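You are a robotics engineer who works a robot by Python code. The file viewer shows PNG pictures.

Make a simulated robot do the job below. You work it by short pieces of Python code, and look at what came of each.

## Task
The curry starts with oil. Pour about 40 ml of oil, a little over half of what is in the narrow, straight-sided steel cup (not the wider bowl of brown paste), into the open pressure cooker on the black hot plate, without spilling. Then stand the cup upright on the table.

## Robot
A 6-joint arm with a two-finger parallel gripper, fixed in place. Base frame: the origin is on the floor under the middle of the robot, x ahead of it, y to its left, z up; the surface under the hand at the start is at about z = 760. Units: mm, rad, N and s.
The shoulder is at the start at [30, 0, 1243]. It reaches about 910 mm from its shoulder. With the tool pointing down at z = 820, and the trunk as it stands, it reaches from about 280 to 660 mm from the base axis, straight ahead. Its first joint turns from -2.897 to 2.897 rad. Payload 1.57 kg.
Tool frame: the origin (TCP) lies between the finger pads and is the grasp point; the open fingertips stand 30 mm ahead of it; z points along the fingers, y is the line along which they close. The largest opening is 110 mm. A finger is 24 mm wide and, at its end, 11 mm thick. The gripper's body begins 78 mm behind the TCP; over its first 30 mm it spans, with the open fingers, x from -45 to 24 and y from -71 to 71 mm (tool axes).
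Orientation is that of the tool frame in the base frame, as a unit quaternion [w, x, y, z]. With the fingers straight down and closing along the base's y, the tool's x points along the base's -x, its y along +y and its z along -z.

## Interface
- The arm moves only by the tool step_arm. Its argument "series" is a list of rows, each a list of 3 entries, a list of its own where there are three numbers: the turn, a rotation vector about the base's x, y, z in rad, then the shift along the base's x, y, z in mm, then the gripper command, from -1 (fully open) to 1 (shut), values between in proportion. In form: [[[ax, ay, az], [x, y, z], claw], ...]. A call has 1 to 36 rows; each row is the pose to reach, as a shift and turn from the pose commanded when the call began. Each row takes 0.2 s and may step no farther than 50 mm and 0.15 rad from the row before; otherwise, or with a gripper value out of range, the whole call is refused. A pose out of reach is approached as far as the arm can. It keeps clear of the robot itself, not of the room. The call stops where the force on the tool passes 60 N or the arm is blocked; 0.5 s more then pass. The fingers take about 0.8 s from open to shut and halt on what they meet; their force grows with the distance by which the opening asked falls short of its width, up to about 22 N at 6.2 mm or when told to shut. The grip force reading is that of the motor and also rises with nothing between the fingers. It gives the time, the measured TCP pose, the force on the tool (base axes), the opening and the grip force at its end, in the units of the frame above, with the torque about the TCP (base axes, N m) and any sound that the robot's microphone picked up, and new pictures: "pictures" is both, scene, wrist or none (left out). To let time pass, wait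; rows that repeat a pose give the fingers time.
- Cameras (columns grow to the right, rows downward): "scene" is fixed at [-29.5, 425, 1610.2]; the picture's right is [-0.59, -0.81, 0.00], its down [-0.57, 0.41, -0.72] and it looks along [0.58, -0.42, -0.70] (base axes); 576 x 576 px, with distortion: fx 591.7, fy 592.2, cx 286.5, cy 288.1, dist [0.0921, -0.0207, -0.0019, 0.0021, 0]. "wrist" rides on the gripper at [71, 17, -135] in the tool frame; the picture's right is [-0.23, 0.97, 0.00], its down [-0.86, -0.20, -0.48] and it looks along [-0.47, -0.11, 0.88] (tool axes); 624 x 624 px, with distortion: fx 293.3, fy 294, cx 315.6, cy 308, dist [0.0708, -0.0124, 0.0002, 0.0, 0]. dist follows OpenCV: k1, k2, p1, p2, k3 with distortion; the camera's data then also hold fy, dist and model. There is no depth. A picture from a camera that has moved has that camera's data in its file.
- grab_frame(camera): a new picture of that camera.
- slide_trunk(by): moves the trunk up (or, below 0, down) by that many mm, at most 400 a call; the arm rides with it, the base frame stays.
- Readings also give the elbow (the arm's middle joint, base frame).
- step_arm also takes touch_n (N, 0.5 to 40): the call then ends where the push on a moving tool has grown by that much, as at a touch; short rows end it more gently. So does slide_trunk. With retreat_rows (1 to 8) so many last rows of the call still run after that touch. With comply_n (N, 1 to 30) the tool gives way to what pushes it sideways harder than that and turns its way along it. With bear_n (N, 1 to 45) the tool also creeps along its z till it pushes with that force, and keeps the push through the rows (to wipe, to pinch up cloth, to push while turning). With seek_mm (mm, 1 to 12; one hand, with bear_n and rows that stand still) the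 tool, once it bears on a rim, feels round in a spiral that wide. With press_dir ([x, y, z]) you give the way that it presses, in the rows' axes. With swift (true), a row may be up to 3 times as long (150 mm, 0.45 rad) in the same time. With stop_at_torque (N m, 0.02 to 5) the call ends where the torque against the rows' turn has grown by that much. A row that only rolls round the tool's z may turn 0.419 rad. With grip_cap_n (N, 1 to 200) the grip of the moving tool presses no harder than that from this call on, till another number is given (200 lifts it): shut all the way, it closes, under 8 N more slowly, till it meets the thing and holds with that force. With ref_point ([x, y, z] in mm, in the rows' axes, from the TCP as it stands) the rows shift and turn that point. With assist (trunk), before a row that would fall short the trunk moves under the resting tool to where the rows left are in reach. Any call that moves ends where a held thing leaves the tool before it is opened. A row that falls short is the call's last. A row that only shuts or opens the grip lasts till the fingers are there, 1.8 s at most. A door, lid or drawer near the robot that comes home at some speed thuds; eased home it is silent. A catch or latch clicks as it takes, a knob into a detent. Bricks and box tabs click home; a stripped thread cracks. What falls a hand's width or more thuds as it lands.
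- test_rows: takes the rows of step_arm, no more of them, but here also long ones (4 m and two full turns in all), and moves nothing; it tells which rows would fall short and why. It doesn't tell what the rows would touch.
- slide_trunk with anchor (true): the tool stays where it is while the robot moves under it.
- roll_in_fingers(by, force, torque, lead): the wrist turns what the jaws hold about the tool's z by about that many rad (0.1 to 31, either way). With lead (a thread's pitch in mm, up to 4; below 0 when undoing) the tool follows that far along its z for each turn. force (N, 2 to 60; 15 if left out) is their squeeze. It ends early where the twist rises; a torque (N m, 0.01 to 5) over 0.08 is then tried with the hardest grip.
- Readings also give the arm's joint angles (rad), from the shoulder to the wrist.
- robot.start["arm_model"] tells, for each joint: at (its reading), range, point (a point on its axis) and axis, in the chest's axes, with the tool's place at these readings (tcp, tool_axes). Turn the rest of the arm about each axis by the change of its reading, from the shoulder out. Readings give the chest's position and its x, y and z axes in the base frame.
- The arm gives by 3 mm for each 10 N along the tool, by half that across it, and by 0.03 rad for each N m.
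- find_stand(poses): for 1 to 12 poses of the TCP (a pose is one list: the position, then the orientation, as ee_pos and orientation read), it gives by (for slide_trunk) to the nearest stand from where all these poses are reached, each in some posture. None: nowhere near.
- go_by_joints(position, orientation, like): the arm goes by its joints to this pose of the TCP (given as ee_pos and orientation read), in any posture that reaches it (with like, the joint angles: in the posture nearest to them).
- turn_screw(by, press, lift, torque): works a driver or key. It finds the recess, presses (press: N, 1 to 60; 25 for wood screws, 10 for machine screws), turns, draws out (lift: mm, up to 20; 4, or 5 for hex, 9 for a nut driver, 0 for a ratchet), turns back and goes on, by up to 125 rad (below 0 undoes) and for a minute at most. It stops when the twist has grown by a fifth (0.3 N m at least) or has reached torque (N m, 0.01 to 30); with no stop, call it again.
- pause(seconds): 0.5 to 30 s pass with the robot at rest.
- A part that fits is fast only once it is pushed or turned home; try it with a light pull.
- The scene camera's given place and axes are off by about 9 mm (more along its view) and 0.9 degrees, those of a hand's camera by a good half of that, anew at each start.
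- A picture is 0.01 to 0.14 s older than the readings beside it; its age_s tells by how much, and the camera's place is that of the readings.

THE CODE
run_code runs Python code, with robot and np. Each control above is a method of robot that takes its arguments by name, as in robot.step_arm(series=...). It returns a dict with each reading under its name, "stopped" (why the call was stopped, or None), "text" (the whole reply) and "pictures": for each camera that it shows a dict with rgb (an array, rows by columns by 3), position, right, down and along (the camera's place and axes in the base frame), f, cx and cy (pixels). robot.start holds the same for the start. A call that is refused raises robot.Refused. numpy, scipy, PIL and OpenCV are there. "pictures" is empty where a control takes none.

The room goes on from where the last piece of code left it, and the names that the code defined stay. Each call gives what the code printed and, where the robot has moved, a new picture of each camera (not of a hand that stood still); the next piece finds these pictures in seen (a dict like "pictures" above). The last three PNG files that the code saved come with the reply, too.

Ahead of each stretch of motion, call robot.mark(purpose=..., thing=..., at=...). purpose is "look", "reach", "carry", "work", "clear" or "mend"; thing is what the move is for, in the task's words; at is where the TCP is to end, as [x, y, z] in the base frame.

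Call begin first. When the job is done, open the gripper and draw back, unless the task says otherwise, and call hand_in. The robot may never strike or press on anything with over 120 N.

Request:
begin()

```text
The code runs in /workdir/runs/start0.
clock: 0.0
ee_pos: [533.9, -98.2, 1213.3]
orientation: [0.001, 0.001, 1.0, -0.001]
wrist_force: [0.0, -1.3, 0.0]
ft_torque: [0.0, -0.02, 0.02]
grip_width: 110.0
grip_force: 0.1
joint angles: [0.192, 0.517, 0.0, 1.382, -0.426, 1.475, -0.62]
elbow: [226.2, -44.2, 1523.5]
trunk travel left (down, up): [-236.0, 354.0]
chest position: [0.3, 0.4, 1243.0]
chest axes: [[1.0, 0.0004, 0.0], [-0.0004, 1.0, 0.0], [0.0, 0.0, 1.0]]
at 0 s; pictures: scene, wrist
```

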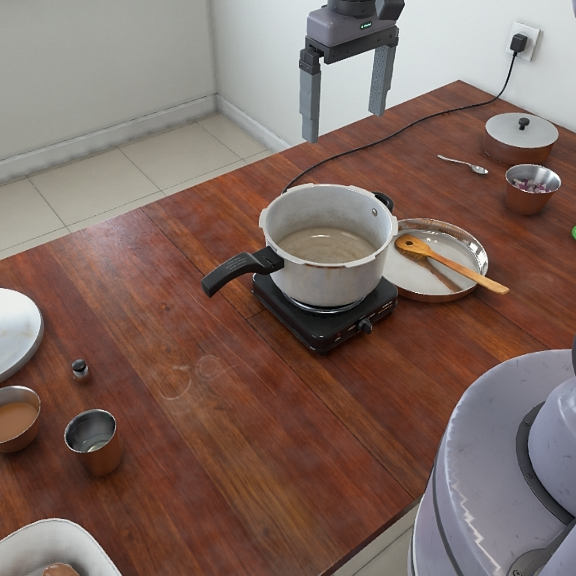

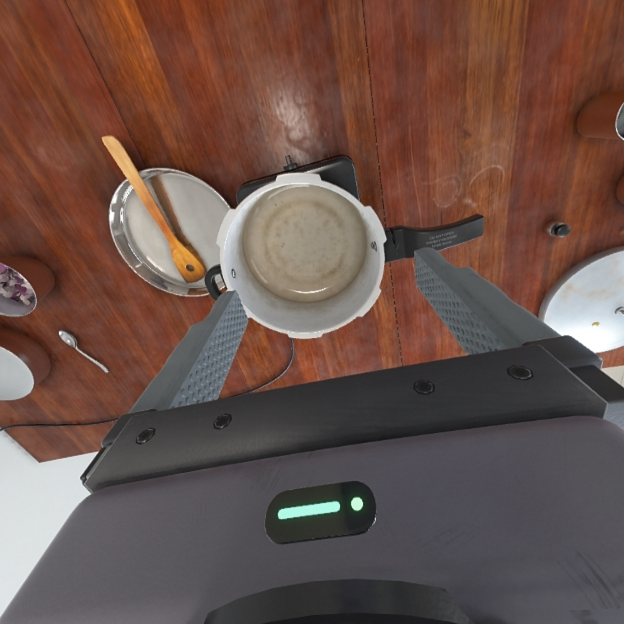

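```python
import numpy as np, cv2
from PIL import Image
S=robot.start
print({k:v for k,v in S.items() if k not in('pictures',)})
for c,p in S['pictures'].items():
    print(c,{k:v for k,v in p.items() if k!='rgb'})
def crop(p,box,s,name):
    im=Image.fromarray(np.asarray(p['rgb']).astype(np.uint8)).crop(box)
    im=im.resize((im.width*s,im.height*s),Image.BICUBIC); im.save(name)
sc=S['pictures']['scene']; wr=S['pictures']['wrist']
crop(sc,(0,340,160,500),6,'a.png')
crop(sc,(190,160,420,370),4,'b.png')
crop(wr,(190,140,500,360),3,'c.png')
```

```text
{'stopped': None, 'text': 'clock: 0.0\nee_pos: [533.9, -98.2, 1213.3]\norientation: [0.001, 0.001, 1.0, -0.001]\nwrist_force: [0.0, -1.3, 0.0]\nft_torque: [0.0, -0.02, 0.02]\ngrip_width: 110.0\ngrip_force: 0.1\njoint angles: [0.192, 0.517, 0.0, 1.382, -0.426, 1.475, -0.62]\nelbow: [226.2, -44.2, 1523.5]\ntrunk travel left (down, up): [-236.0, 354.0]\nchest position: [0.3, 0.4, 1243.0]\nchest axes: [[1.0, 0.0004, 0.0], [-0.0004, 1.0, 0.0], [0.0, 0.0, 1.0]]', 'clock': 0.0, 'ee_pos': [533.9, -98.2, 1213.3], 'orientation': [0.001, 0.001, 1.0, -0.001], 'wrist_force': [0.0, -1.3, 0.0], 'ft_torque': [0.0, -0.02, 0.02], 'grip_width': 110.0, 'grip_force': 0.1, 'joint angles': [0.192, 0.517, 0.0, 1.382, -0.426, 1.475, -0.62], 'elbow': [226.2, -44.2, 1523.5], 'trunk travel left (down, up)': [-236.0, 354.0], 'chest position': [0.3, 0.4, 1243.0], 'chest axes': [[1.0, 0.0004, 0.0], [-0.0004, 1.0, 0.0], [0.0, 0.0, 1.0]], 'arm_model': {'at': [0.19234, 0.51644, 0.0, 1.38213, -0.42638, 1.47463, -0.61907], 'range': [[-2.86234, 2.86234], [-1.46608, 2.05949], [0.0, 0.0], [0.03491, 2.56563], [-2.86234, 2.86234], [-2.86234, 2.86234], [-3.00197, 3.00197]], 'point': [[30.0, 0.0, -161.9], [30.0, 0.0, 0.0], [79.9, -9.7, 89.5], [227.5, -38.4, 280.4],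 [333.3, -59.0, 282.3], [533.5, -98.0, 213.0], [533.5, -98.0, 143.0]], 'axis': [[0.0, 0.0, -1.0], [0.1911, 0.9816, 0.0], [0.0, 0.0, 0.0], [0.1911, 0.9816, 0.0], [0.9293, -0.1809, -0.322], [0.5023, 0.7054, -0.5001], [0.0002, 0.0, -1.0]], 'slides': [False, False, False, False, False, False, False], 'tcp': [533.5, -98.0, -30.0], 'tool_axes': [[-1.0, -0.0003, -0.0002], [-0.0003, 1.0, 0.0], [0.0002, 0.0, -1.0]]}}
scene {'position': array([ -29.5,  425. , 1610.2]), 'right': array([-0.5854, -0.8108,  0.    ]), 'down': array([-0.5665,  0.409 , -0.7154]), 'along': array([ 0.58  , -0.4187, -0.6987]), 'f': 591.7, 'cx': 286.5, 'cy': 288.1, 'fy': 592.2, 'dist': array([ 0.0921, -0.0207, -0.0019,  0.0021,  0.    ]), 'model': 'radial', 'age_s': 0.11}
wrist {'position': array([ 461.5,  -82.9, 1349.2]), 'right': array([2.244e-01, 9.745e-01, 8.000e-04]), 'down': array([ 0.8558, -0.1975,  0.4782]), 'along': array([ 0.4661, -0.1067, -0.8782]), 'f': 293.3, 'cx': 315.6, 'cy': 308.0, 'fy': 294.0, 'dist': array([ 0.0708, -0.0124,  0.0002,  0.    ,  0.    ]), 'model': 'radial', 'age_s': 0.023}
at 0 s; pictures: a.png, b.png, c.png
```

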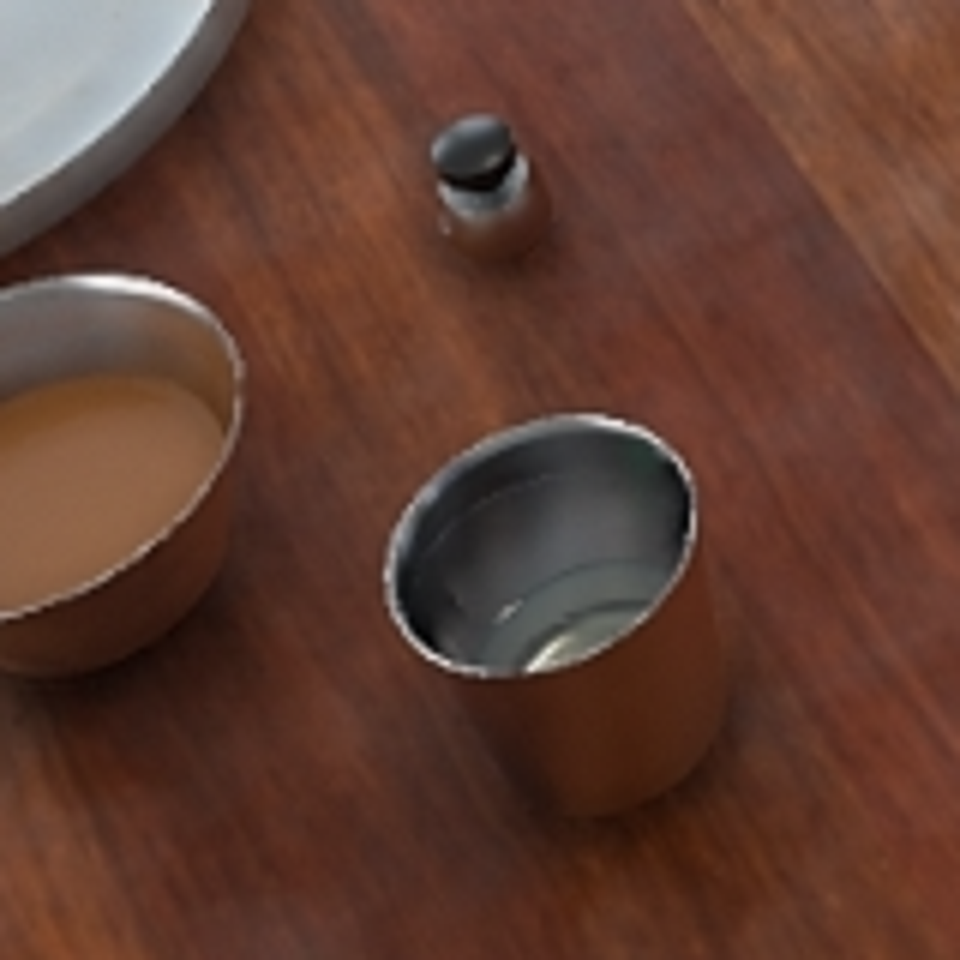

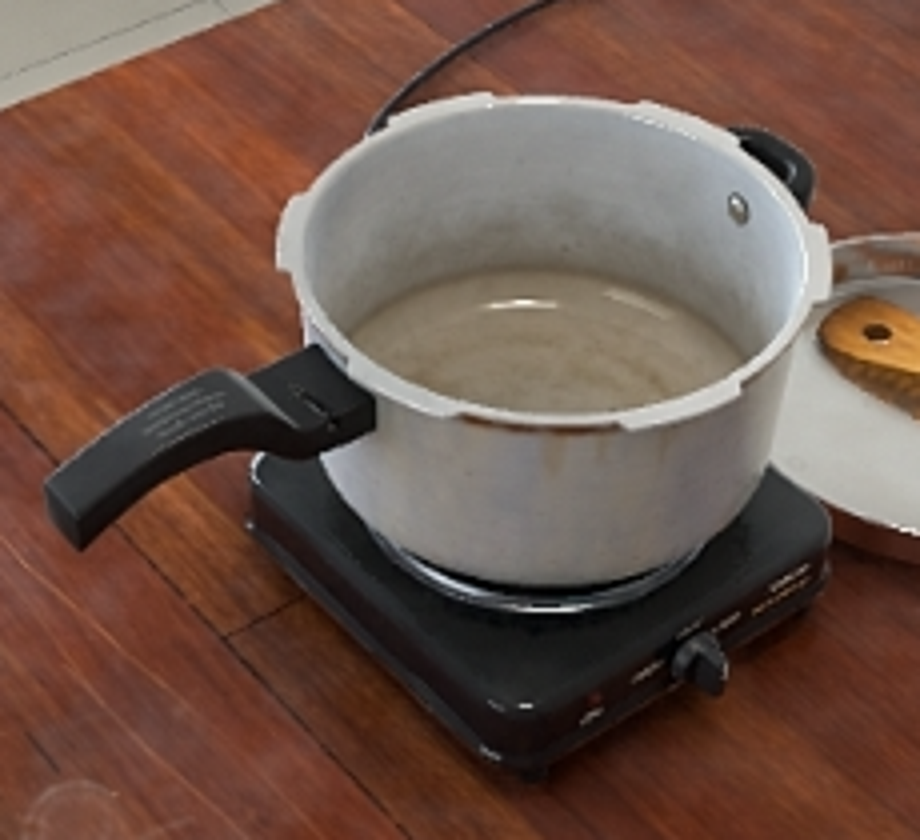

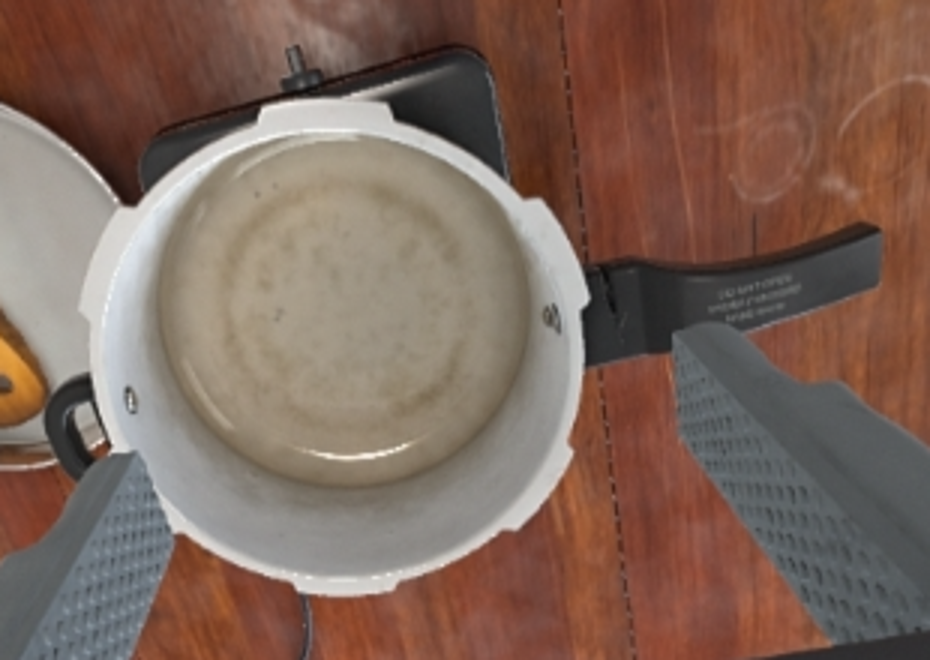

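```python
from scipy.optimize import least_squares
from scipy.spatial.transform import Rotation as Rot
def Kof(p): return np.array([[p['f'],0,p['cx']],[0,p.get('fy',p['f']),p['cy']],[0,0,1]])
def Rof(p): return np.array([p['right'],p['down'],p['along']])
def proj(p,X):
    X=np.atleast_2d(X).astype(float); c=(X-p['position'])@Rof(p).T
    return cv2.projectPoints(c,np.zeros(3),np.zeros(3),Kof(p),np.array(p['dist'],float))[0][:,0]
def ray(p,uv):
    uv=np.atleast_2d(uv).astype(float)
    n=cv2.undistortPoints(uv[:,None,:],Kof(p),np.array(p['dist'],float))[:,0]
    d=np.c_[n,np.ones(len(n))]@Rof(p); return d/np.linalg.norm(d,axis=1)[:,None]
def onz(p,uv,z):
    d=ray(p,uv); return p['position']+d*((z-p['position'][2])/d[:,2])[:,None]
def tri(ps,uvs):
    A=np.zeros((3,3));b=np.zeros(3)
    for p,uv in zip(ps,uvs):
        d=ray(p,uv)[0];M=np.eye(3)-np.outer(d,d);A+=M;b+=M@p['position']
    X=np.linalg.solve(A,b); return X,[proj(p,X)[0]-uv for p,uv in zip(ps,uvs)]
def un(pts,box,s): return (np.array(pts,float)+.5)/s-.5+np.array(box[:2])
def circ(P):
    A=np.c_[2*P[:,:2],np.ones(len(P))]; s=np.linalg.lstsq(A,(P[:,:2]**2).sum(1),rcond=None)[0]
    r=np.sqrt(s[2]+s[0]**2+s[1]**2); return s[:2].round(1),r.round(1),np.std(np.linalg.norm(P[:,:2]-s[:2],axis=1)).round(2)
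cup_rim=un([(388,580),(402,530),(440,478),(500,437),(570,416),(630,424),(675,455),(695,505),(680,565),(640,620),(580,662),(510,676),(450,667),(405,630)],(0,340),6)
for z in (820,830,840,850,860): print(z,circ(onz(sc,cup_rim,z)))
cb=un([(560,808),(595,817),(650,800),(700,750),(724,700)],(0,340),6)
print(circ(onz(sc,cb,760)),onz(sc,cb,760))
ps=un([(303,250),(320,195),(380,140),(470,108),(560,102),(660,120),(740,158),(795,220),(803,280),(770,345),(700,390),(620,412),(530,415),(440,396),(360,352),(315,300)],(190,160),4)
pw=un([(104,330),(125,245),(190,170),(270,132),(340,125),(430,145),(510,200),(560,270),(572,350),(555,440),(500,515),(420,562),(340,575),(250,556),(180,510),(125,430)],(190,140),3)
for z in (920,930,940,950,960,970): print(z,circ(onz(sc,ps,z)),circ(onz(wr,pw,z)))
print(tri([sc,wr],[un([(738,207)],(190,160),4)[0],un([(131,400)],(190,140),3)[0]]))
print('weight',tri([sc,wr],[un([(472,148)],(0,340),6)[0],np.array([563.,231])]))
print('handle end',tri([sc,wr],[un([(78,517)],(190,160),4)[0],un([(882,232)],(190,140),3)[0]]))
crop(wr,(524,70,624,270),5,'a.png')
crop(sc,(0,400,300,576),3,'b.png')
crop(sc,(50,395,140,485),11,'c.png')
```

```text
820 (array([550.9, 374.2]), np.float64(37.1), np.float64(0.48))
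830 (array([543.5, 374.9]), np.float64(36.6), np.float64(0.48))
840 (array([536.2, 375.5]), np.float64(36.1), np.float64(0.47))
850 (array([528.8, 376.1]), np.float64(35.7), np.float64(0.46))
860 (array([521.5, 376.8]), np.float64(35.2), np.float64(0.46))
(array([534.1, 375.8]), np.float64(27.0), np.float64(0.75)) [[518.46918914 397.07581106 760.        ]
 [510.82446095 390.92428988 760.        ]
 [506.90048169 377.85616144 760.        ]
 [512.36149626 361.88711061 760.        ]
 [521.99849079 350.97467184 760.        ]]
920 (array([ 643.5, -156.5]), np.float64(117.9), np.float64(0.51)) (array([ 613.1, -137.5]), np.float64(119.1), np.float64(0.74))
930 (array([ 633.8, -148.1]), np.float64(116.2), np.float64(0.5)) (array([ 609.6, -136.2]), np.float64(116.3), np.float64(0.72))
940 (array([ 624. , -139.6]), np.float64(114.5), np.float64(0.49)) (array([ 606. , -134.9]), np.float64(113.5), np.float64(0.7))
950 (array([ 614.3, -131.2]), np.float64(112.8), np.float64(0.49)) (array([ 602.5, -133.7]), np.float64(110.8), np.float64(0.69))
960 (array([ 604.5, -122.8]), np.float64(111.1), np.float64(0.48)) (array([ 599. , -132.4]), np.float64(108.0), np.float64(0.67))
970 (array([ 594.8, -114.4]), np.float64(109.4), np.float64(0.47)) (array([ 595.4, -131.1]), np.float64(105.2), np.float64(0.65))
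(array([ 598.7781709 , -236.82363488,  934.58318537]), [array([2.54882647, 0.1281371 ]), array([2.93872814, 1.48357355])])
weight (array([711.53023985, 335.67438878, 782.04674649]), [array([1.87360548, 1.57013918]), array([1.77272861, 1.66009575])])
handle end (array([600.42350909, 121.96549631, 933.36314911]), [array([1.8814974, 1.3048771]), array([1.99284284, 1.95874112])])
at 0 s; pictures: a.png, b.png, c.png
```

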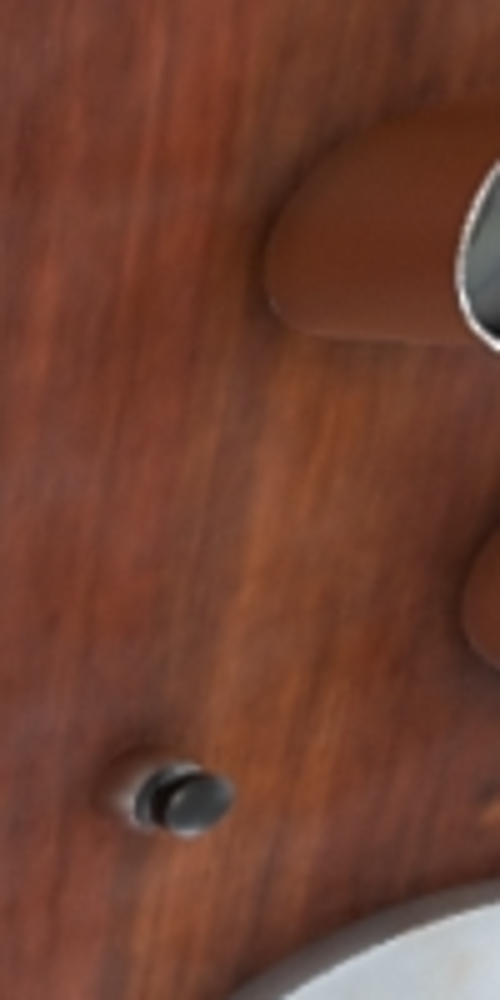

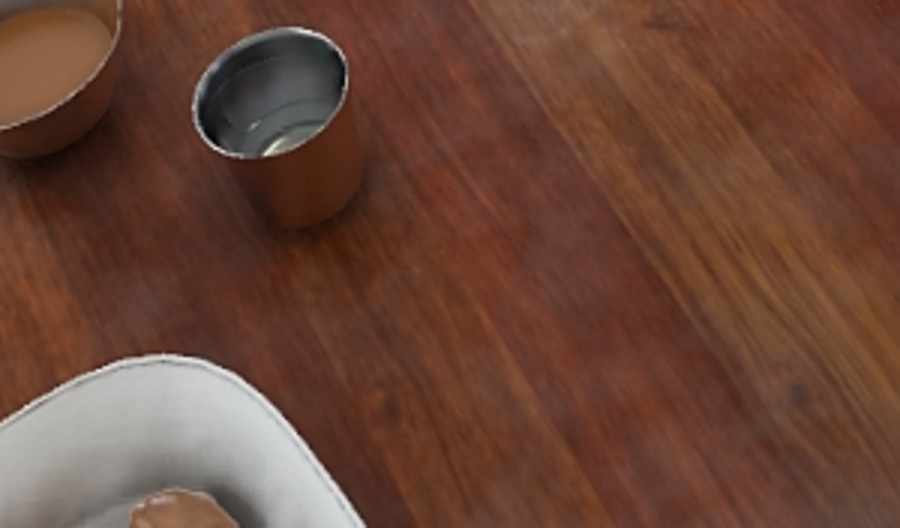

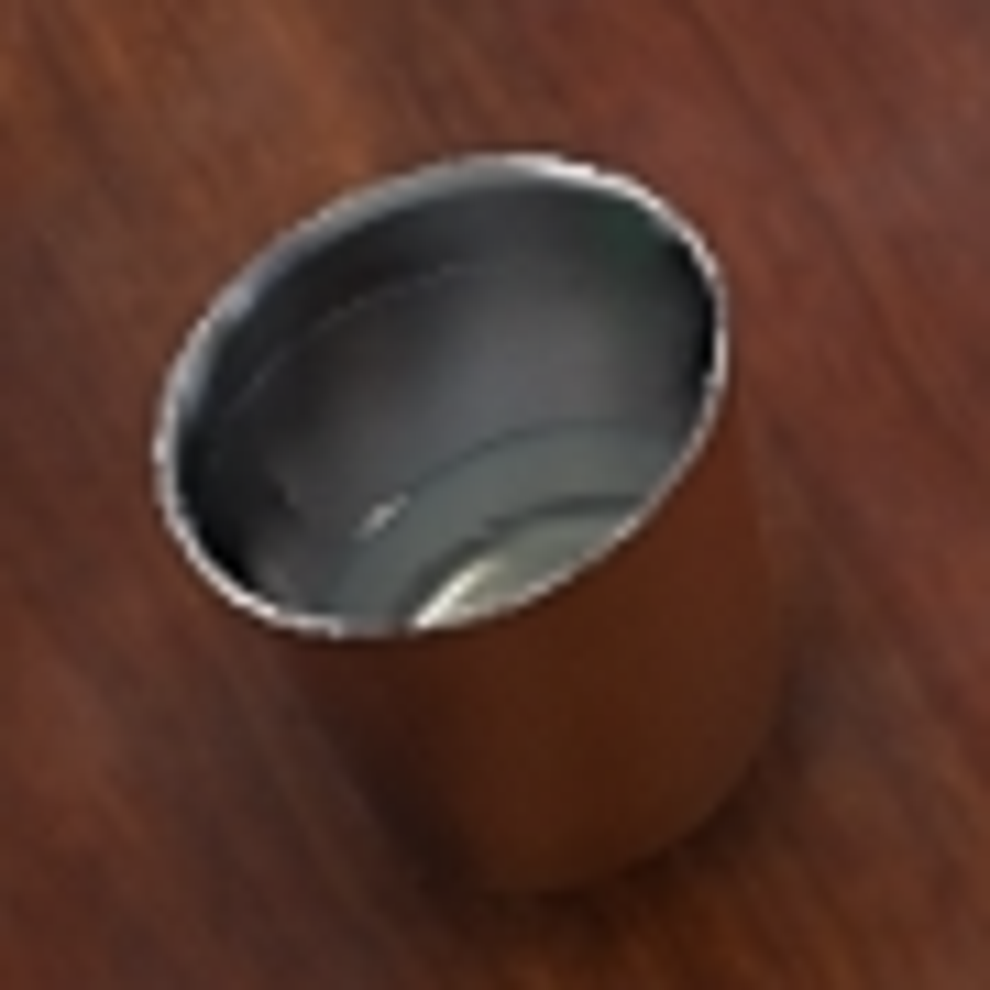

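```python
AM=S['arm_model']
def fk(q,chest=np.array([0.3,0.4,1243.]),pts=False):
    R=np.eye(3);t=np.zeros(3);P=[]
    for i in range(7):
        a=np.array(AM['axis'][i]);p=np.array(AM['point'][i]);P.append(R@p+t+chest)
        if np.linalg.norm(a)<.5: continue
        Ri=Rot.from_rotvec(a/np.linalg.norm(a)*(q[i]-AM['at'][i])).as_matrix()
        t=R@(p-Ri@p)+t;R=R@Ri
    X=R@np.array(AM['tcp'])+t+chest;T=R@np.array(AM['tool_axes']).T
    return (X,T,np.array(P)) if pts else (X,T)
idx=[0,1,3,4,5,6];lo=np.array(AM['range'])[idx,0];hi=np.array(AM['range'])[idx,1]
def ik(X,T,q0):
    def f(v):
        q=np.zeros(7);q[idx]=v;x,t=fk(q);return np.r_[(x-X)/200,Rot.from_matrix(t@T.T).as_rotvec()]
    s=least_squares(f,np.clip(np.array(q0)[idx],lo+1e-3,hi-1e-3),bounds=(lo,hi));q=np.zeros(7);q[idx]=s.x;return q,np.linalg.norm(s.fun)
def Tof(yaw,pitch,roll=0):
    y,p=np.radians([yaw,pitch]);z=np.array([np.cos(y)*np.cos(p),np.sin(y)*np.cos(p),-np.sin(p)])
    x=np.array([np.cos(y)*np.sin(p),np.sin(y)*np.sin(p),np.cos(p)])
    return np.c_[x,np.cross(z,x),z]@Rot.from_euler('z',roll,degrees=True).as_matrix()
def quat(T): q=Rot.from_matrix(T).as_quat();return [q[3],q[0],q[1],q[2]]
def Tq(q): return Rot.from_quat([q[1],q[2],q[3],q[0]]).as_matrix()
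print('bowl',circ(onz(sc,un([(0,292),(100,277),(190,300),(240,380),(215,470),(130,560),(0,620)],(0,340),6),815)))
print('dish',onz(sc,un([(0,430),(150,356),(230,380),(300,450),(360,525)],(0,400),3),810).round())
rng=np.random.default_rng(0)
def sols(X,T):
    out=[]
    for k in range(40):
        q0=np.zeros(7);q0[idx]=rng.uniform(lo,hi);q0[0]=-np.arctan2(X[1],X[0]);q,e=ik(X,T,q0)
        if e<1e-4 and not any(np.abs(q-o).max()<.02 for o in out): out.append(q)
    return np.array(out).round(2)
Tg=Tof(35,30);G=np.array([535,375,807.])
print('pre',sols(G-110*Tg[:,2],Tg));print('grasp',sols(G,Tg))
print('lift',sols(np.array([550,200,1040.]),Tof(18,30)))
for r in (0,86,-86): print('pour',r,sols(np.array([595,-95,1015.]),Tof(-10,30,r)))
```

```text
bowl (array([662.3, 469.5]), np.float64(52.6), np.float64(0.3))
dish [[467. 533. 810.]
 [460. 470. 810.]
 [428. 446. 810.]
 [380. 433. 810.]
 [336. 424. 810.]]
pre [[-0.66  1.29  0.    2.02  2.78  1.44 -0.4 ]
 [-0.66  1.29  0.    2.02  0.46 -1.44 -2.72]]
grasp [[-0.65  1.48  0.    1.55  0.34 -1.09 -2.85]]
lift [[-0.4   0.75  0.    2.23  0.37 -1.04 -2.88]]
pour 0 [[ 0.16  0.84  0.    2.15  0.3  -1.05 -2.86]]
pour 86 [[ 0.16  0.84  0.    2.15  0.3  -1.05 -1.36]]
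pour -86 [[ 0.16  0.84  0.    2.15  0.3  -1.05  1.92]]
at 0 s; pictures: none, as the robot has not moved
```

```python
q0=np.array(S['joint angles'])
for yw in (30,35,38,42):
    T=Tof(yw,30);print(yw,ik(G,T,[-.65,1.48,0,1.55,.34,-1.09,-2.85])[0].round(2))
Tg=Tof(37,30);PRE=G-110*Tg[:,2]+[0,0,10]
qp,e=ik(PRE,Tg,[-.66,1.29,0,2.02,.46,-1.44,-2.72]);print(PRE,qp.round(2),e)
for s in np.linspace(0,1,11):
    X,T,P=fk(q0+(qp-q0)*s,pts=True);print(round(s,1),X.round(),T[:,2].round(2),P[5].round(),np.linalg.norm(np.cross(X-S['ee_pos'],(PRE-S['ee_pos'])/np.linalg.norm(PRE-S['ee_pos']))).round())
print(robot.find_stand(poses=[list(PRE)+quat(Tg),list(G)+quat(Tg),[595,-95,1015.]+quat(Tof(-8,30,86))]))
```

```text
30 [-0.7   1.48  0.    1.54  0.48 -1.08 -2.88]
35 [-0.65  1.48  0.    1.55  0.34 -1.09 -2.85]
38 [-0.63  1.48  0.    1.55  0.25 -1.09 -2.84]
42 [-0.59  1.48  0.    1.54  0.14 -1.09 -2.83]
[458.91974959 317.66941917 872.        ] [-0.63  1.26  0.    2.04  0.4  -1.43 -2.73] 9.983045137101841e-11
0.0 [ 534.  -97. 1213.] [-0.  0. -1.] [ 534.  -97. 1456.] 0.0
0.1 [ 570.  -63. 1155.] [ 0.09 -0.03 -1.  ] [ 548.  -57. 1397.] 50.0
0.2 [ 599.  -19. 1101.] [ 0.19 -0.02 -0.98] [ 552.  -14. 1339.] 90.0
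0.3 [ 617.   30. 1050.] [ 0.3   0.   -0.95] [ 545.   29. 1282.] 119.0
0.4 [ 624.   81. 1006.] [ 0.4   0.05 -0.92] [ 528.   69. 1228.] 135.0
0.5 [621. 132. 967.] [ 0.49  0.11 -0.87] [ 503.  106. 1178.] 139.0
0.6 [606. 180. 935.] [ 0.56  0.18 -0.81] [ 469.  137. 1131.] 132.0
0.7 [582. 223. 909.] [ 0.63  0.25 -0.74] [ 430.  162. 1088.] 113.0
0.8 [549. 260. 891.] [ 0.67  0.33 -0.66] [ 385.  179. 1051.] 85.0
0.9 [508. 292. 879.] [ 0.7   0.42 -0.58] [ 339.  189. 1019.] 47.0
1.0 [459. 318. 872.] [ 0.69  0.52 -0.5 ] [291. 191. 993.] 0.0
{'stopped': None, 'text': 'by: 0.0', 'by': 0.0, 'pictures': {}}
at 0 s; pictures: scene, wrist
```

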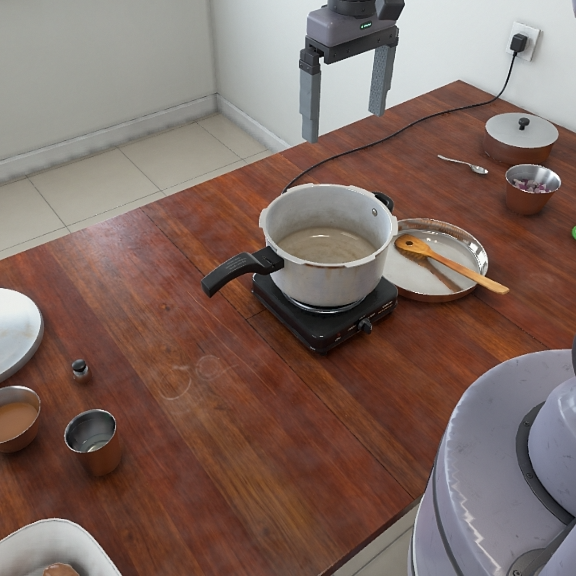

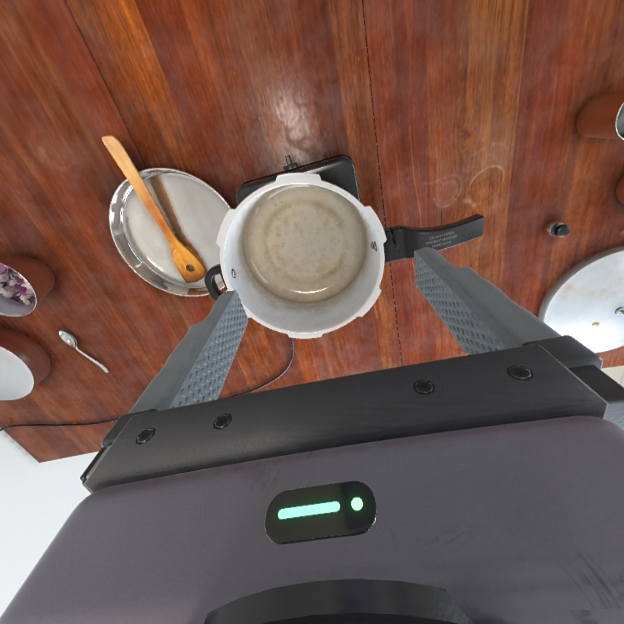

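```python
hp=np.array([[x,y,z] for x in(-12,12) for y in(-68,-55,55,68) for z in(30,0,-40)]+[[x,y,-78] for x in(-45,24) for y in(-71,71)]+[[95,17,-115]])
obs=np.array([[600+dx,y,960] for y in range(-30,135,5) for dx in(-15,10,35)]+[[600+125*np.cos(a),-132+125*np.sin(a),960] for a in np.linspace(0,6.28,60)])
def clear(X,T): W=X+hp@T.T;return np.linalg.norm(W[:,None]-obs[None],axis=2).min()
for P_,pt in(([445,307,930],35),([445,307,950],35),([450,311,950],42),([440,303,970],35)):
    q,e=ik(np.array(P_,float),Tof(37,pt),qp)
    print(P_,pt,q.round(2),min(clear(*fk(q0+(q-q0)*s)) for s in np.linspace(0,1,41)).round())
```

```text
[445, 307, 930] 35 [-0.63  1.03  0.    2.21  0.33 -1.25 -2.8 ] 20.0
[445, 307, 950] 35 [-0.63  0.97  0.    2.25  0.32 -1.21 -2.81] 22.0
[450, 311, 950] 42 [-0.63  0.9   0.    2.2   0.23 -0.93 -2.9 ] 30.0
[440, 303, 970] 35 [-0.63  0.9   0.    2.3   0.31 -1.19 -2.82] 26.0
at 0 s; pictures: none, as the robot has not moved
```

```python
for P_,pt,yw in(([430,280,990],45,35),([430,260,1000],45,33),([420,250,1000],50,33),([440,290,1010],48,35),([410,270,970],45,35)):
    q,e=ik(np.array(P_,float),Tof(yw,pt),qp)
    print(P_,pt,q.round(2),round(e,4),min(clear(*fk(q0+(q-q0)*s)) for s in np.linspace(0,1,41)).round())
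# rows alternative: wrist joints go evenly, TCP on a gentle arc
P0=np.array(S['ee_pos']);T0=Tq(S['orientation'])
def path_rows(n):
    out=[];q=q0.copy();C=np.array([440,190,1100.])
    for k in range(1,n+1):
        u=k/n;s=0.5*u+0.5*(3*u*u-2*u**3)
        X=(1-s)**2*P0+2*s*(1-s)*C+s*s*PRE
        q[4:]=q0[4:]+(qp[4:]-q0[4:])*s
        def f(v):
            qq=q.copy();qq[[0,1,3]]=v;return fk(qq)[0]-X
        q[[0,1,3]]=least_squares(f,q[[0,1,3]]).x
        out.append((X,fk(q)[1],q.copy()))
    return out
def mkrows(poses,P0,T0,claw):
    cl=np.broadcast_to(claw,(len(poses),))
    return [[Rot.from_matrix(p[1]@T0.T).as_rotvec().tolist(),(p[0]-P0).tolist(),float(c)] for p,c in zip(poses,cl)]
def steps(poses,P0,T0):
    a=[(P0,T0)]+list(poses)
    return max(np.linalg.norm(a[i+1][0]-a[i][0]) for i in range(len(poses))),max(Rot.from_matrix(a[i+1][1]@a[i][1].T).magnitude() for i in range(len(poses)))
pp=path_rows(32);print(steps(pp,P0,T0),min(clear(p[0],p[1]) for p in pp))
for p in pp[::3]: print(p[0].round(),p[2].round(2))
print(robot.test_rows(series=mkrows(pp,P0,T0,-1))['text'])
```

```text
[430, 280, 990] 45 [-0.61  0.73  0.    2.34  0.21 -0.83 -2.93] 0.0 57.0
[430, 260, 1000] 45 [-0.58  0.69  0.    2.38  0.22 -0.83 -2.92] 0.0 62.0
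[420, 250, 1000] 50 [-0.57  0.64  0.    2.39  0.16 -0.68 -2.97] 0.0 77.0
[440, 290, 1010] 48 [-0.62  0.65  0.    2.28  0.16 -0.61 -2.99] 0.0 65.0
[410, 270, 970] 45 [-0.62  0.79  0.    2.39  0.26 -0.96 -2.89] 0.0 57.0
(np.float64(21.461379472238537), 0.14742352802626565) 125.92904906711247
[ 531.  -88. 1209.] [ 0.17  0.49  0.    1.43 -0.41  1.43 -0.66]
[ 519.  -51. 1193.] [ 0.1   0.42  0.    1.6  -0.36  1.23 -0.8 ]
[ 505.   -4. 1171.] [ 0.    0.35  0.    1.8  -0.29  0.98 -0.98]
[ 491.   47. 1143.] [-0.11  0.31  0.    1.99 -0.2   0.68 -1.2 ]
[ 478.   99. 1109.] [-0.22  0.32  0.    2.14 -0.11  0.36 -1.43]
[ 468.  150. 1071.] [-0.33  0.39  0.    2.25 -0.01  0.02 -1.68]
[ 461.  196. 1030.] [-0.43  0.53  0.    2.3   0.08 -0.32 -1.92]
[457. 236. 988.] [-0.51  0.7   0.    2.3   0.17 -0.64 -2.16]
[456. 269. 946.] [-0.57  0.89  0.    2.25  0.26 -0.94 -2.37]
[457. 295. 909.] [-0.61  1.07  0.    2.17  0.33 -1.19 -2.56]
[458. 313. 880.] [-0.63  1.22  0.    2.07  0.38 -1.38 -2.7 ]
would fall short: row 25, 26, 27 (row 25: joint 4 at its end (1 is at the shoulder); short by 10.0 mm and 3.735 rad; another posture of the arm reaches the last pose; with assist the robot looks for a place from which the rows are in reach)
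at 0 s; pictures: scene, wrist
```

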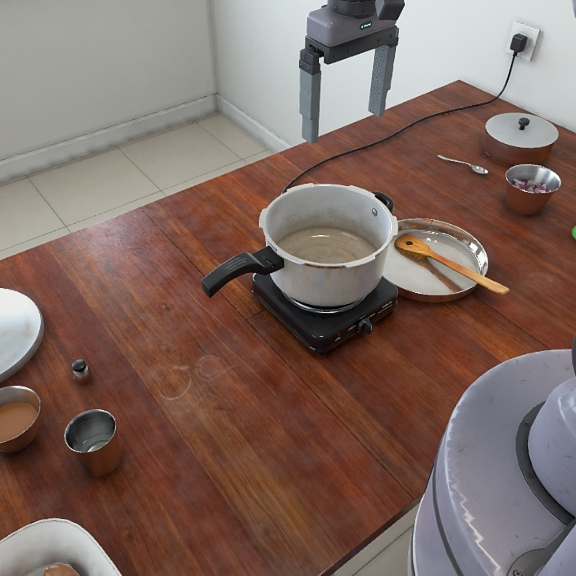

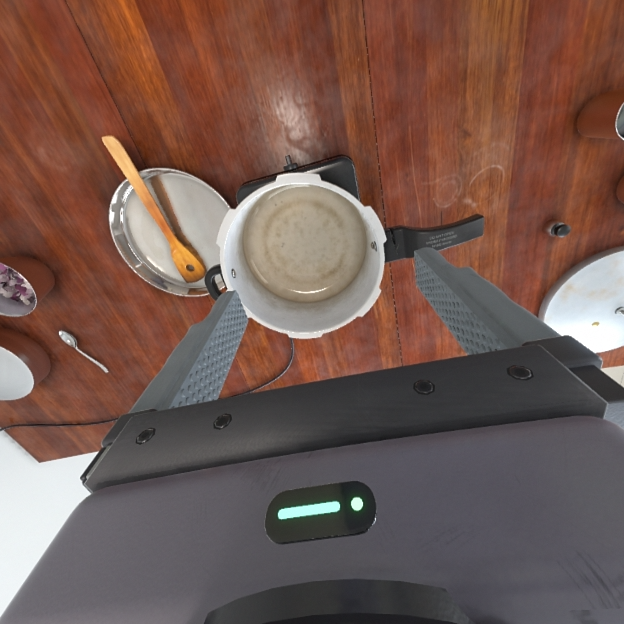

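```python
A=np.array([430,262,1000.]);TA=Tof(33,45);qa,_=ik(A,TA,qp)
robot.mark(purpose="reach",thing="narrow steel cup of oil",at=[535,375,807])
r=robot.go_by_joints(position=A.tolist(),orientation=quat(TA),like=qa.tolist());print(r['text'])
w1=robot.grab_frame(camera='wrist')['pictures']['wrist']
u=proj(w1,[535,375,805])[0].astype(int);b1=(u[0]-50,u[1]-50,u[0]+50,u[1]+50);print(b1);crop(w1,b1,10,'a.png')
```

```text
clock: 2.7
ee_pos: [429.7, 262.1, 1000.2]
orientation: [-0.106, 0.886, 0.261, 0.368]
wrist_force: [0.0, 0.5, 0.4]
ft_torque: [0.03, 0.01, -0.01]
grip_width: 110.0
grip_force: 0.2
joint angles: [-0.588, 0.689, 0.0, 2.379, 0.237, -0.827, -2.932]
elbow: [236.5, 137.1, 1484.2]
trunk travel left (down, up): [-236.0, 354.0]
chest position: [0.2, 0.5, 1243.0]
chest axes: [[1.0, 0.0, 0.0001], [0.0, 1.0, -0.0001], [-0.0001, 0.0001, 1.0]]
(np.int64(242), np.int64(195), np.int64(342), np.int64(295))
at 3 s; pictures: scene, wrist, a.png
```

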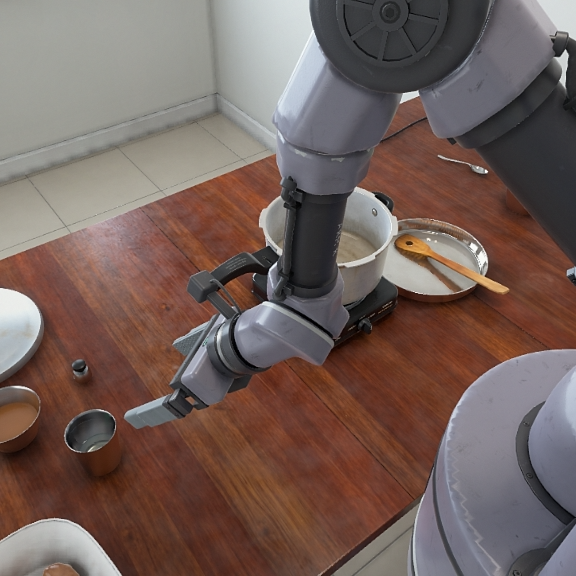

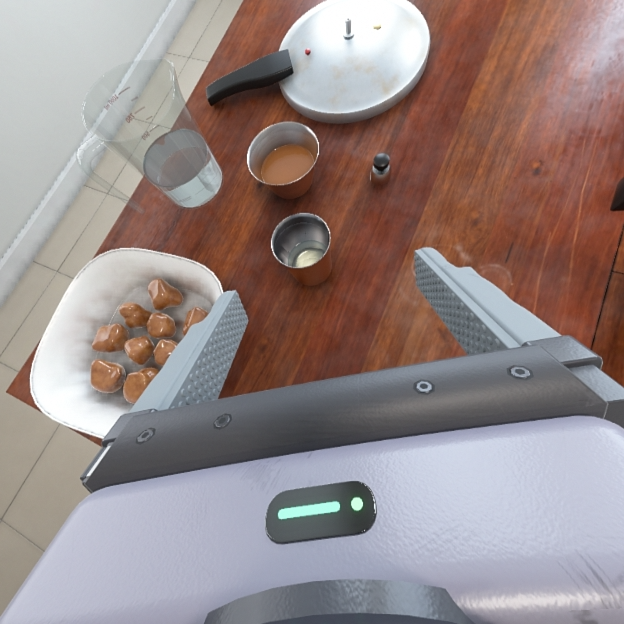

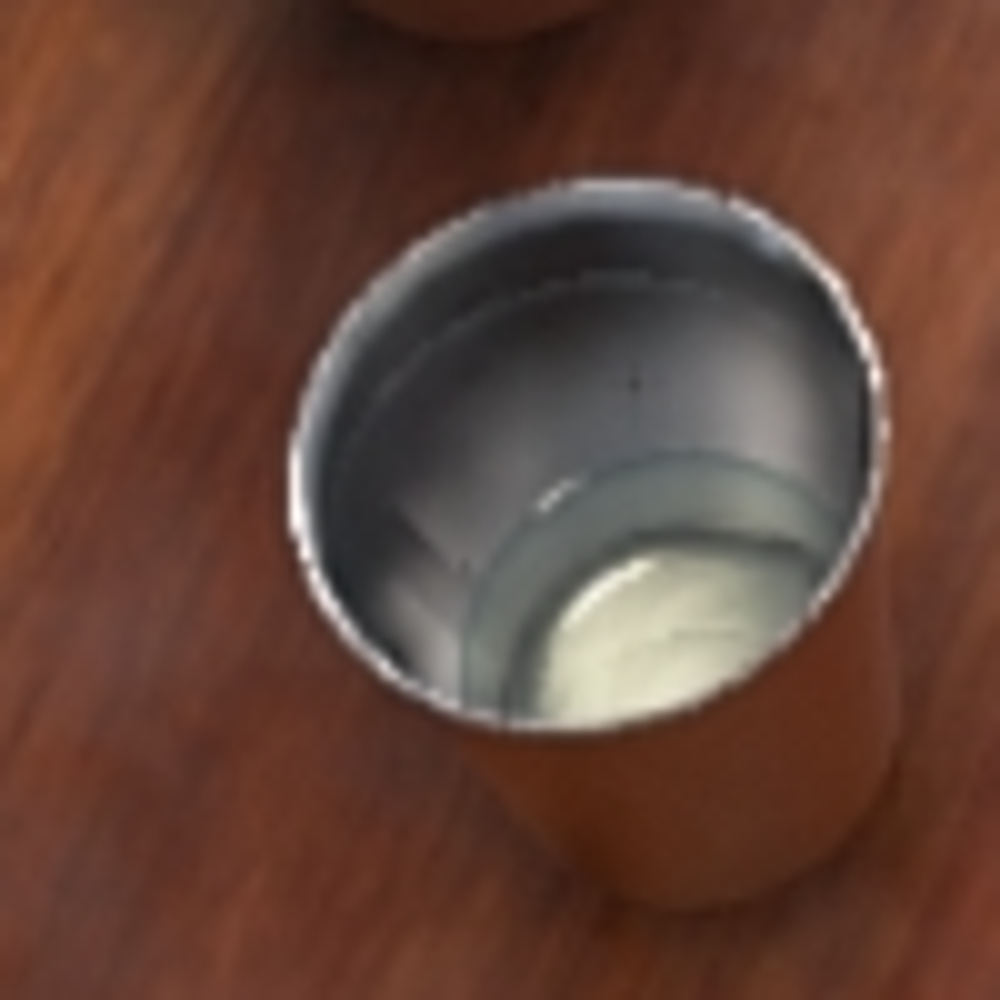

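```python
rim1=un([(296,490),(310,405),(360,310),(430,243),(520,199),(620,184),(710,194),(790,238),(850,310),(880,400),(870,500),(820,605),(745,678),(650,718),(560,727),(470,714),(390,675),(325,595)],b1,10)
oil1=un([(463,680),(468,610),(500,545),(590,472),(650,454),(710,453),(780,474),(830,510)],b1,10)
bot1=un([(610,885),(660,908),(700,911),(760,898),(830,850),(880,780)],b1,10)
rim0=un([(497,170),(472,215),(461,270),(470,315),(497,346)],(524,70),5)
bot0=un([(330,165),(285,210),(266,265),(273,305)],(524,70),5)
for z in(830,840,850): print(z,circ(onz(w1,rim1,z)))
def rres(p,uv,c,z,r): return np.linalg.norm(onz(p,uv,z)[:,:2]-c,axis=1)-r
def f(v):
    c=v[:2];return np.r_[rres(w1,rim1,c,v[2],v[3]),rres(wr,rim0,c,v[2],v[3])*.5,rres(sc,cup_rim,c,v[2],v[3])*.1,rres(w1,oil1,c,v[4],v[5]),rres(w1,bot1,c,v[6],v[7]),rres(wr,bot0,c,v[6],v[7])*.5]
s=least_squares(f,[535,375,842,36,790,30,760,27]);print(s.x.round(1),s.fun.round(1))
print(tri([wr,w1],[un([(195,800)],(524,70),5)[0],np.array([381.,160])]))
print(tri([wr,w1],[np.array([596.,323.5]),np.array([377.5,27.5])]))
print('dish',onz(w1,[(222,288),(200,263),(150,249)],820).round())
```

```text
830 (array([534.7, 358.4]), np.float64(36.5), np.float64(0.23))
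840 (array([530.4, 354.2]), np.float64(35.4), np.float64(0.23))
850 (array([526.2, 349.9]), np.float64(34.2), np.float64(0.22))
[525.  349.  853.3  33.8 801.4  27.5 789.9  31.8] [-0.1 -0.5 -0.5 -0.4 -0.4 -0.4  0.3  0.2  0.   0.2  0.1  0.6  1.1  0.6
  0.1  0.2  0.3 -0.1 -3.3 -2.3 -1.2  0.3  2.   2.9  2.5  1.9  1.  -0.1
 -1.3 -2.4 -2.2 -1.   0.3  1.4  2.1  2.7  2.9 -0.2  0.   0.   0.  -0.
 -0.1 -0.   0.2 -1.8  0.4  1.1  1.4  0.4 -0.9 -3.1 -0.3  0.9  1.1]
(array([693.59960863, 313.95213484, 801.35463159]), [array([-1.60696015, -1.08304427]), array([-0.56605318, -2.49747293])])
(array([913.31749523, 404.20376753, 801.58297963]), [array([-3.38175292, -1.65976657]), array([-1.36808733, -4.90516446])])
dish [[446. 430. 820.]
 [466. 475. 820.]
 [459. 552. 820.]]
at 3 s; pictures: none, as the robot has not moved
```

```python
from scipy.spatial.transform import Slerp
cmdP,cmdT=A.copy(),TA.copy()
def ease(u): return 3*u*u-2*u**3
def line(P1,T1,n,Pa=None,Ta=None,e=ease):
    Pa=cmdP if Pa is None else Pa;Ta=cmdT if Ta is None else Ta
    sl=Slerp([0,1],Rot.from_matrix([Ta,T1]))
    return [(Pa+(np.array(P1)-Pa)*e(k/n),sl(min(1,e(k/n))).as_matrix()) for k in range(1,n+1)]
def run(poses,claw,**k):
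    global cmdP,cmdT
    r=robot.step_arm(series=mkrows(poses,cmdP,cmdT,claw),**k);print(r['text'])
    if r['stopped'] is None: cmdP,cmdT=poses[-1][0].copy(),poses[-1][1].copy()
    else: cmdP,cmdT=np.array(r['ee_pos']),Tq(r['orientation'])
    return r
r1=r
G=np.array([533,361,808.]);Tg=Tof(36,30);PRE=G-100*Tg[:,2]+[0,0,8]
r2=run(line(PRE,Tg,8),-1)
w2=robot.grab_frame(camera='wrist');r2=w2 if 'ee_pos' in w2 else r2;print(w2['text']);w2=w2['pictures']['wrist']
u=proj(w2,G)[0].astype(int);b2=(u[0]-70,u[1]-70,u[0]+70,u[1]+70);print(PRE,b2);crop(w2,b2,7,'a.png')
```

```text
clock: 4.7
ee_pos: [464.5, 309.3, 865.6]
orientation: [-0.152, 0.825, 0.267, 0.475]
wrist_force: [0.4, 0.9, 0.4]
ft_torque: [0.0, 0.0, -0.02]
grip_width: 110.0
grip_force: 0.1
joint angles: [-0.616, 1.283, 0.0, 2.026, 0.405, -1.435, -2.733]
elbow: [307.6, 196.1, 1304.1]
joints allow a turn about the tool's z of: [5.585, -0.175]
trunk travel left (down, up): [-236.0, 354.0]
chest position: [0.2, 0.5, 1243.0]
chest axes: [[1.0, 0.0, 0.0], [0.0, 1.0, -0.0001], [0.0, 0.0001, 1.0]]
taken
[462.93707308 310.09630395 866.        ] (np.int64(245), np.int64(185), np.int64(385), np.int64(325))
at 5 s; pictures: scene, wrist, a.png
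```

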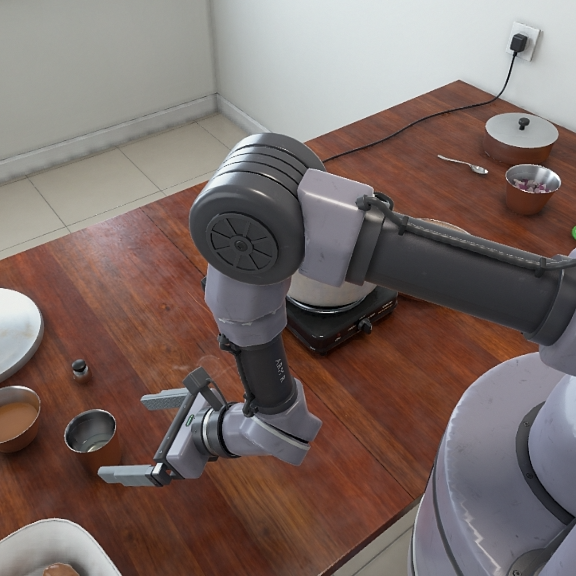

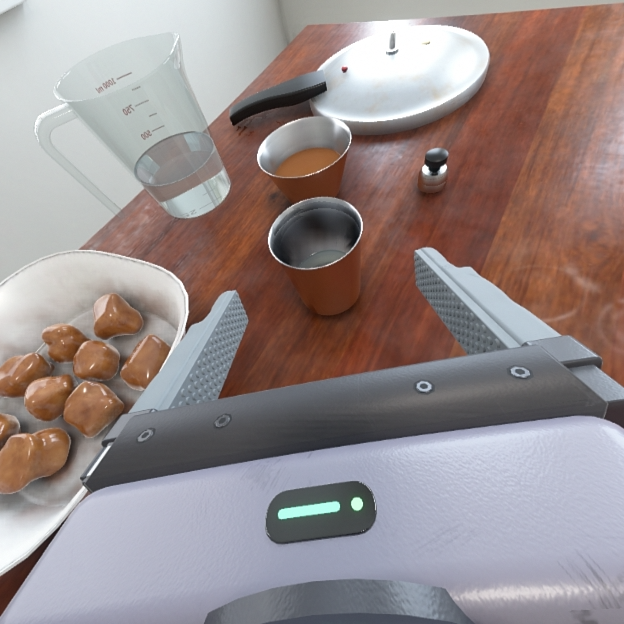

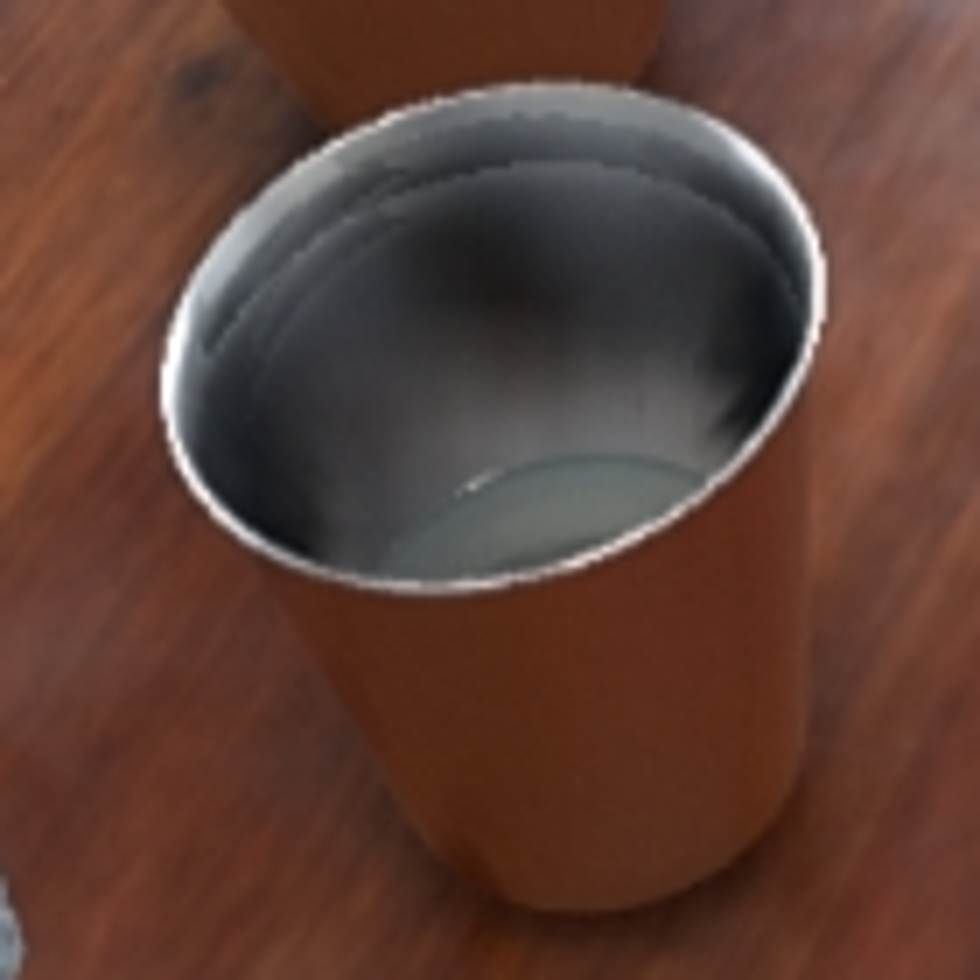

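```python
s2=seen['scene']
def tiles(items,s,h,name,cols=4):
    W=2*h*s;im=Image.new('RGB',(W*cols,W*((len(items)+cols-1)//cols)))
    for i,(p,c) in enumerate(items):
        t=Image.fromarray(np.asarray(p['rgb']).astype(np.uint8)).crop((c[0]-h,c[1]-h,c[0]+h,c[1]+h)).resize((W,W),Image.BICUBIC);im.paste(t,(W*(i%cols),W*(i//cols)))
    im.save(name)
items=[(sc,(80,368)),(wr,(560,230)),(w1,(381,165)),(w2,(435,165)),(wr,(606,318)),(w1,(362,28)),(w2,(409,42)),(s2,(112,474)),(s2,(153,402)),(w2,(232,305)),(w2,(425,262))]
tiles(items,6,25,'a.png')
```

```text
at 5 s; pictures: a.png
```

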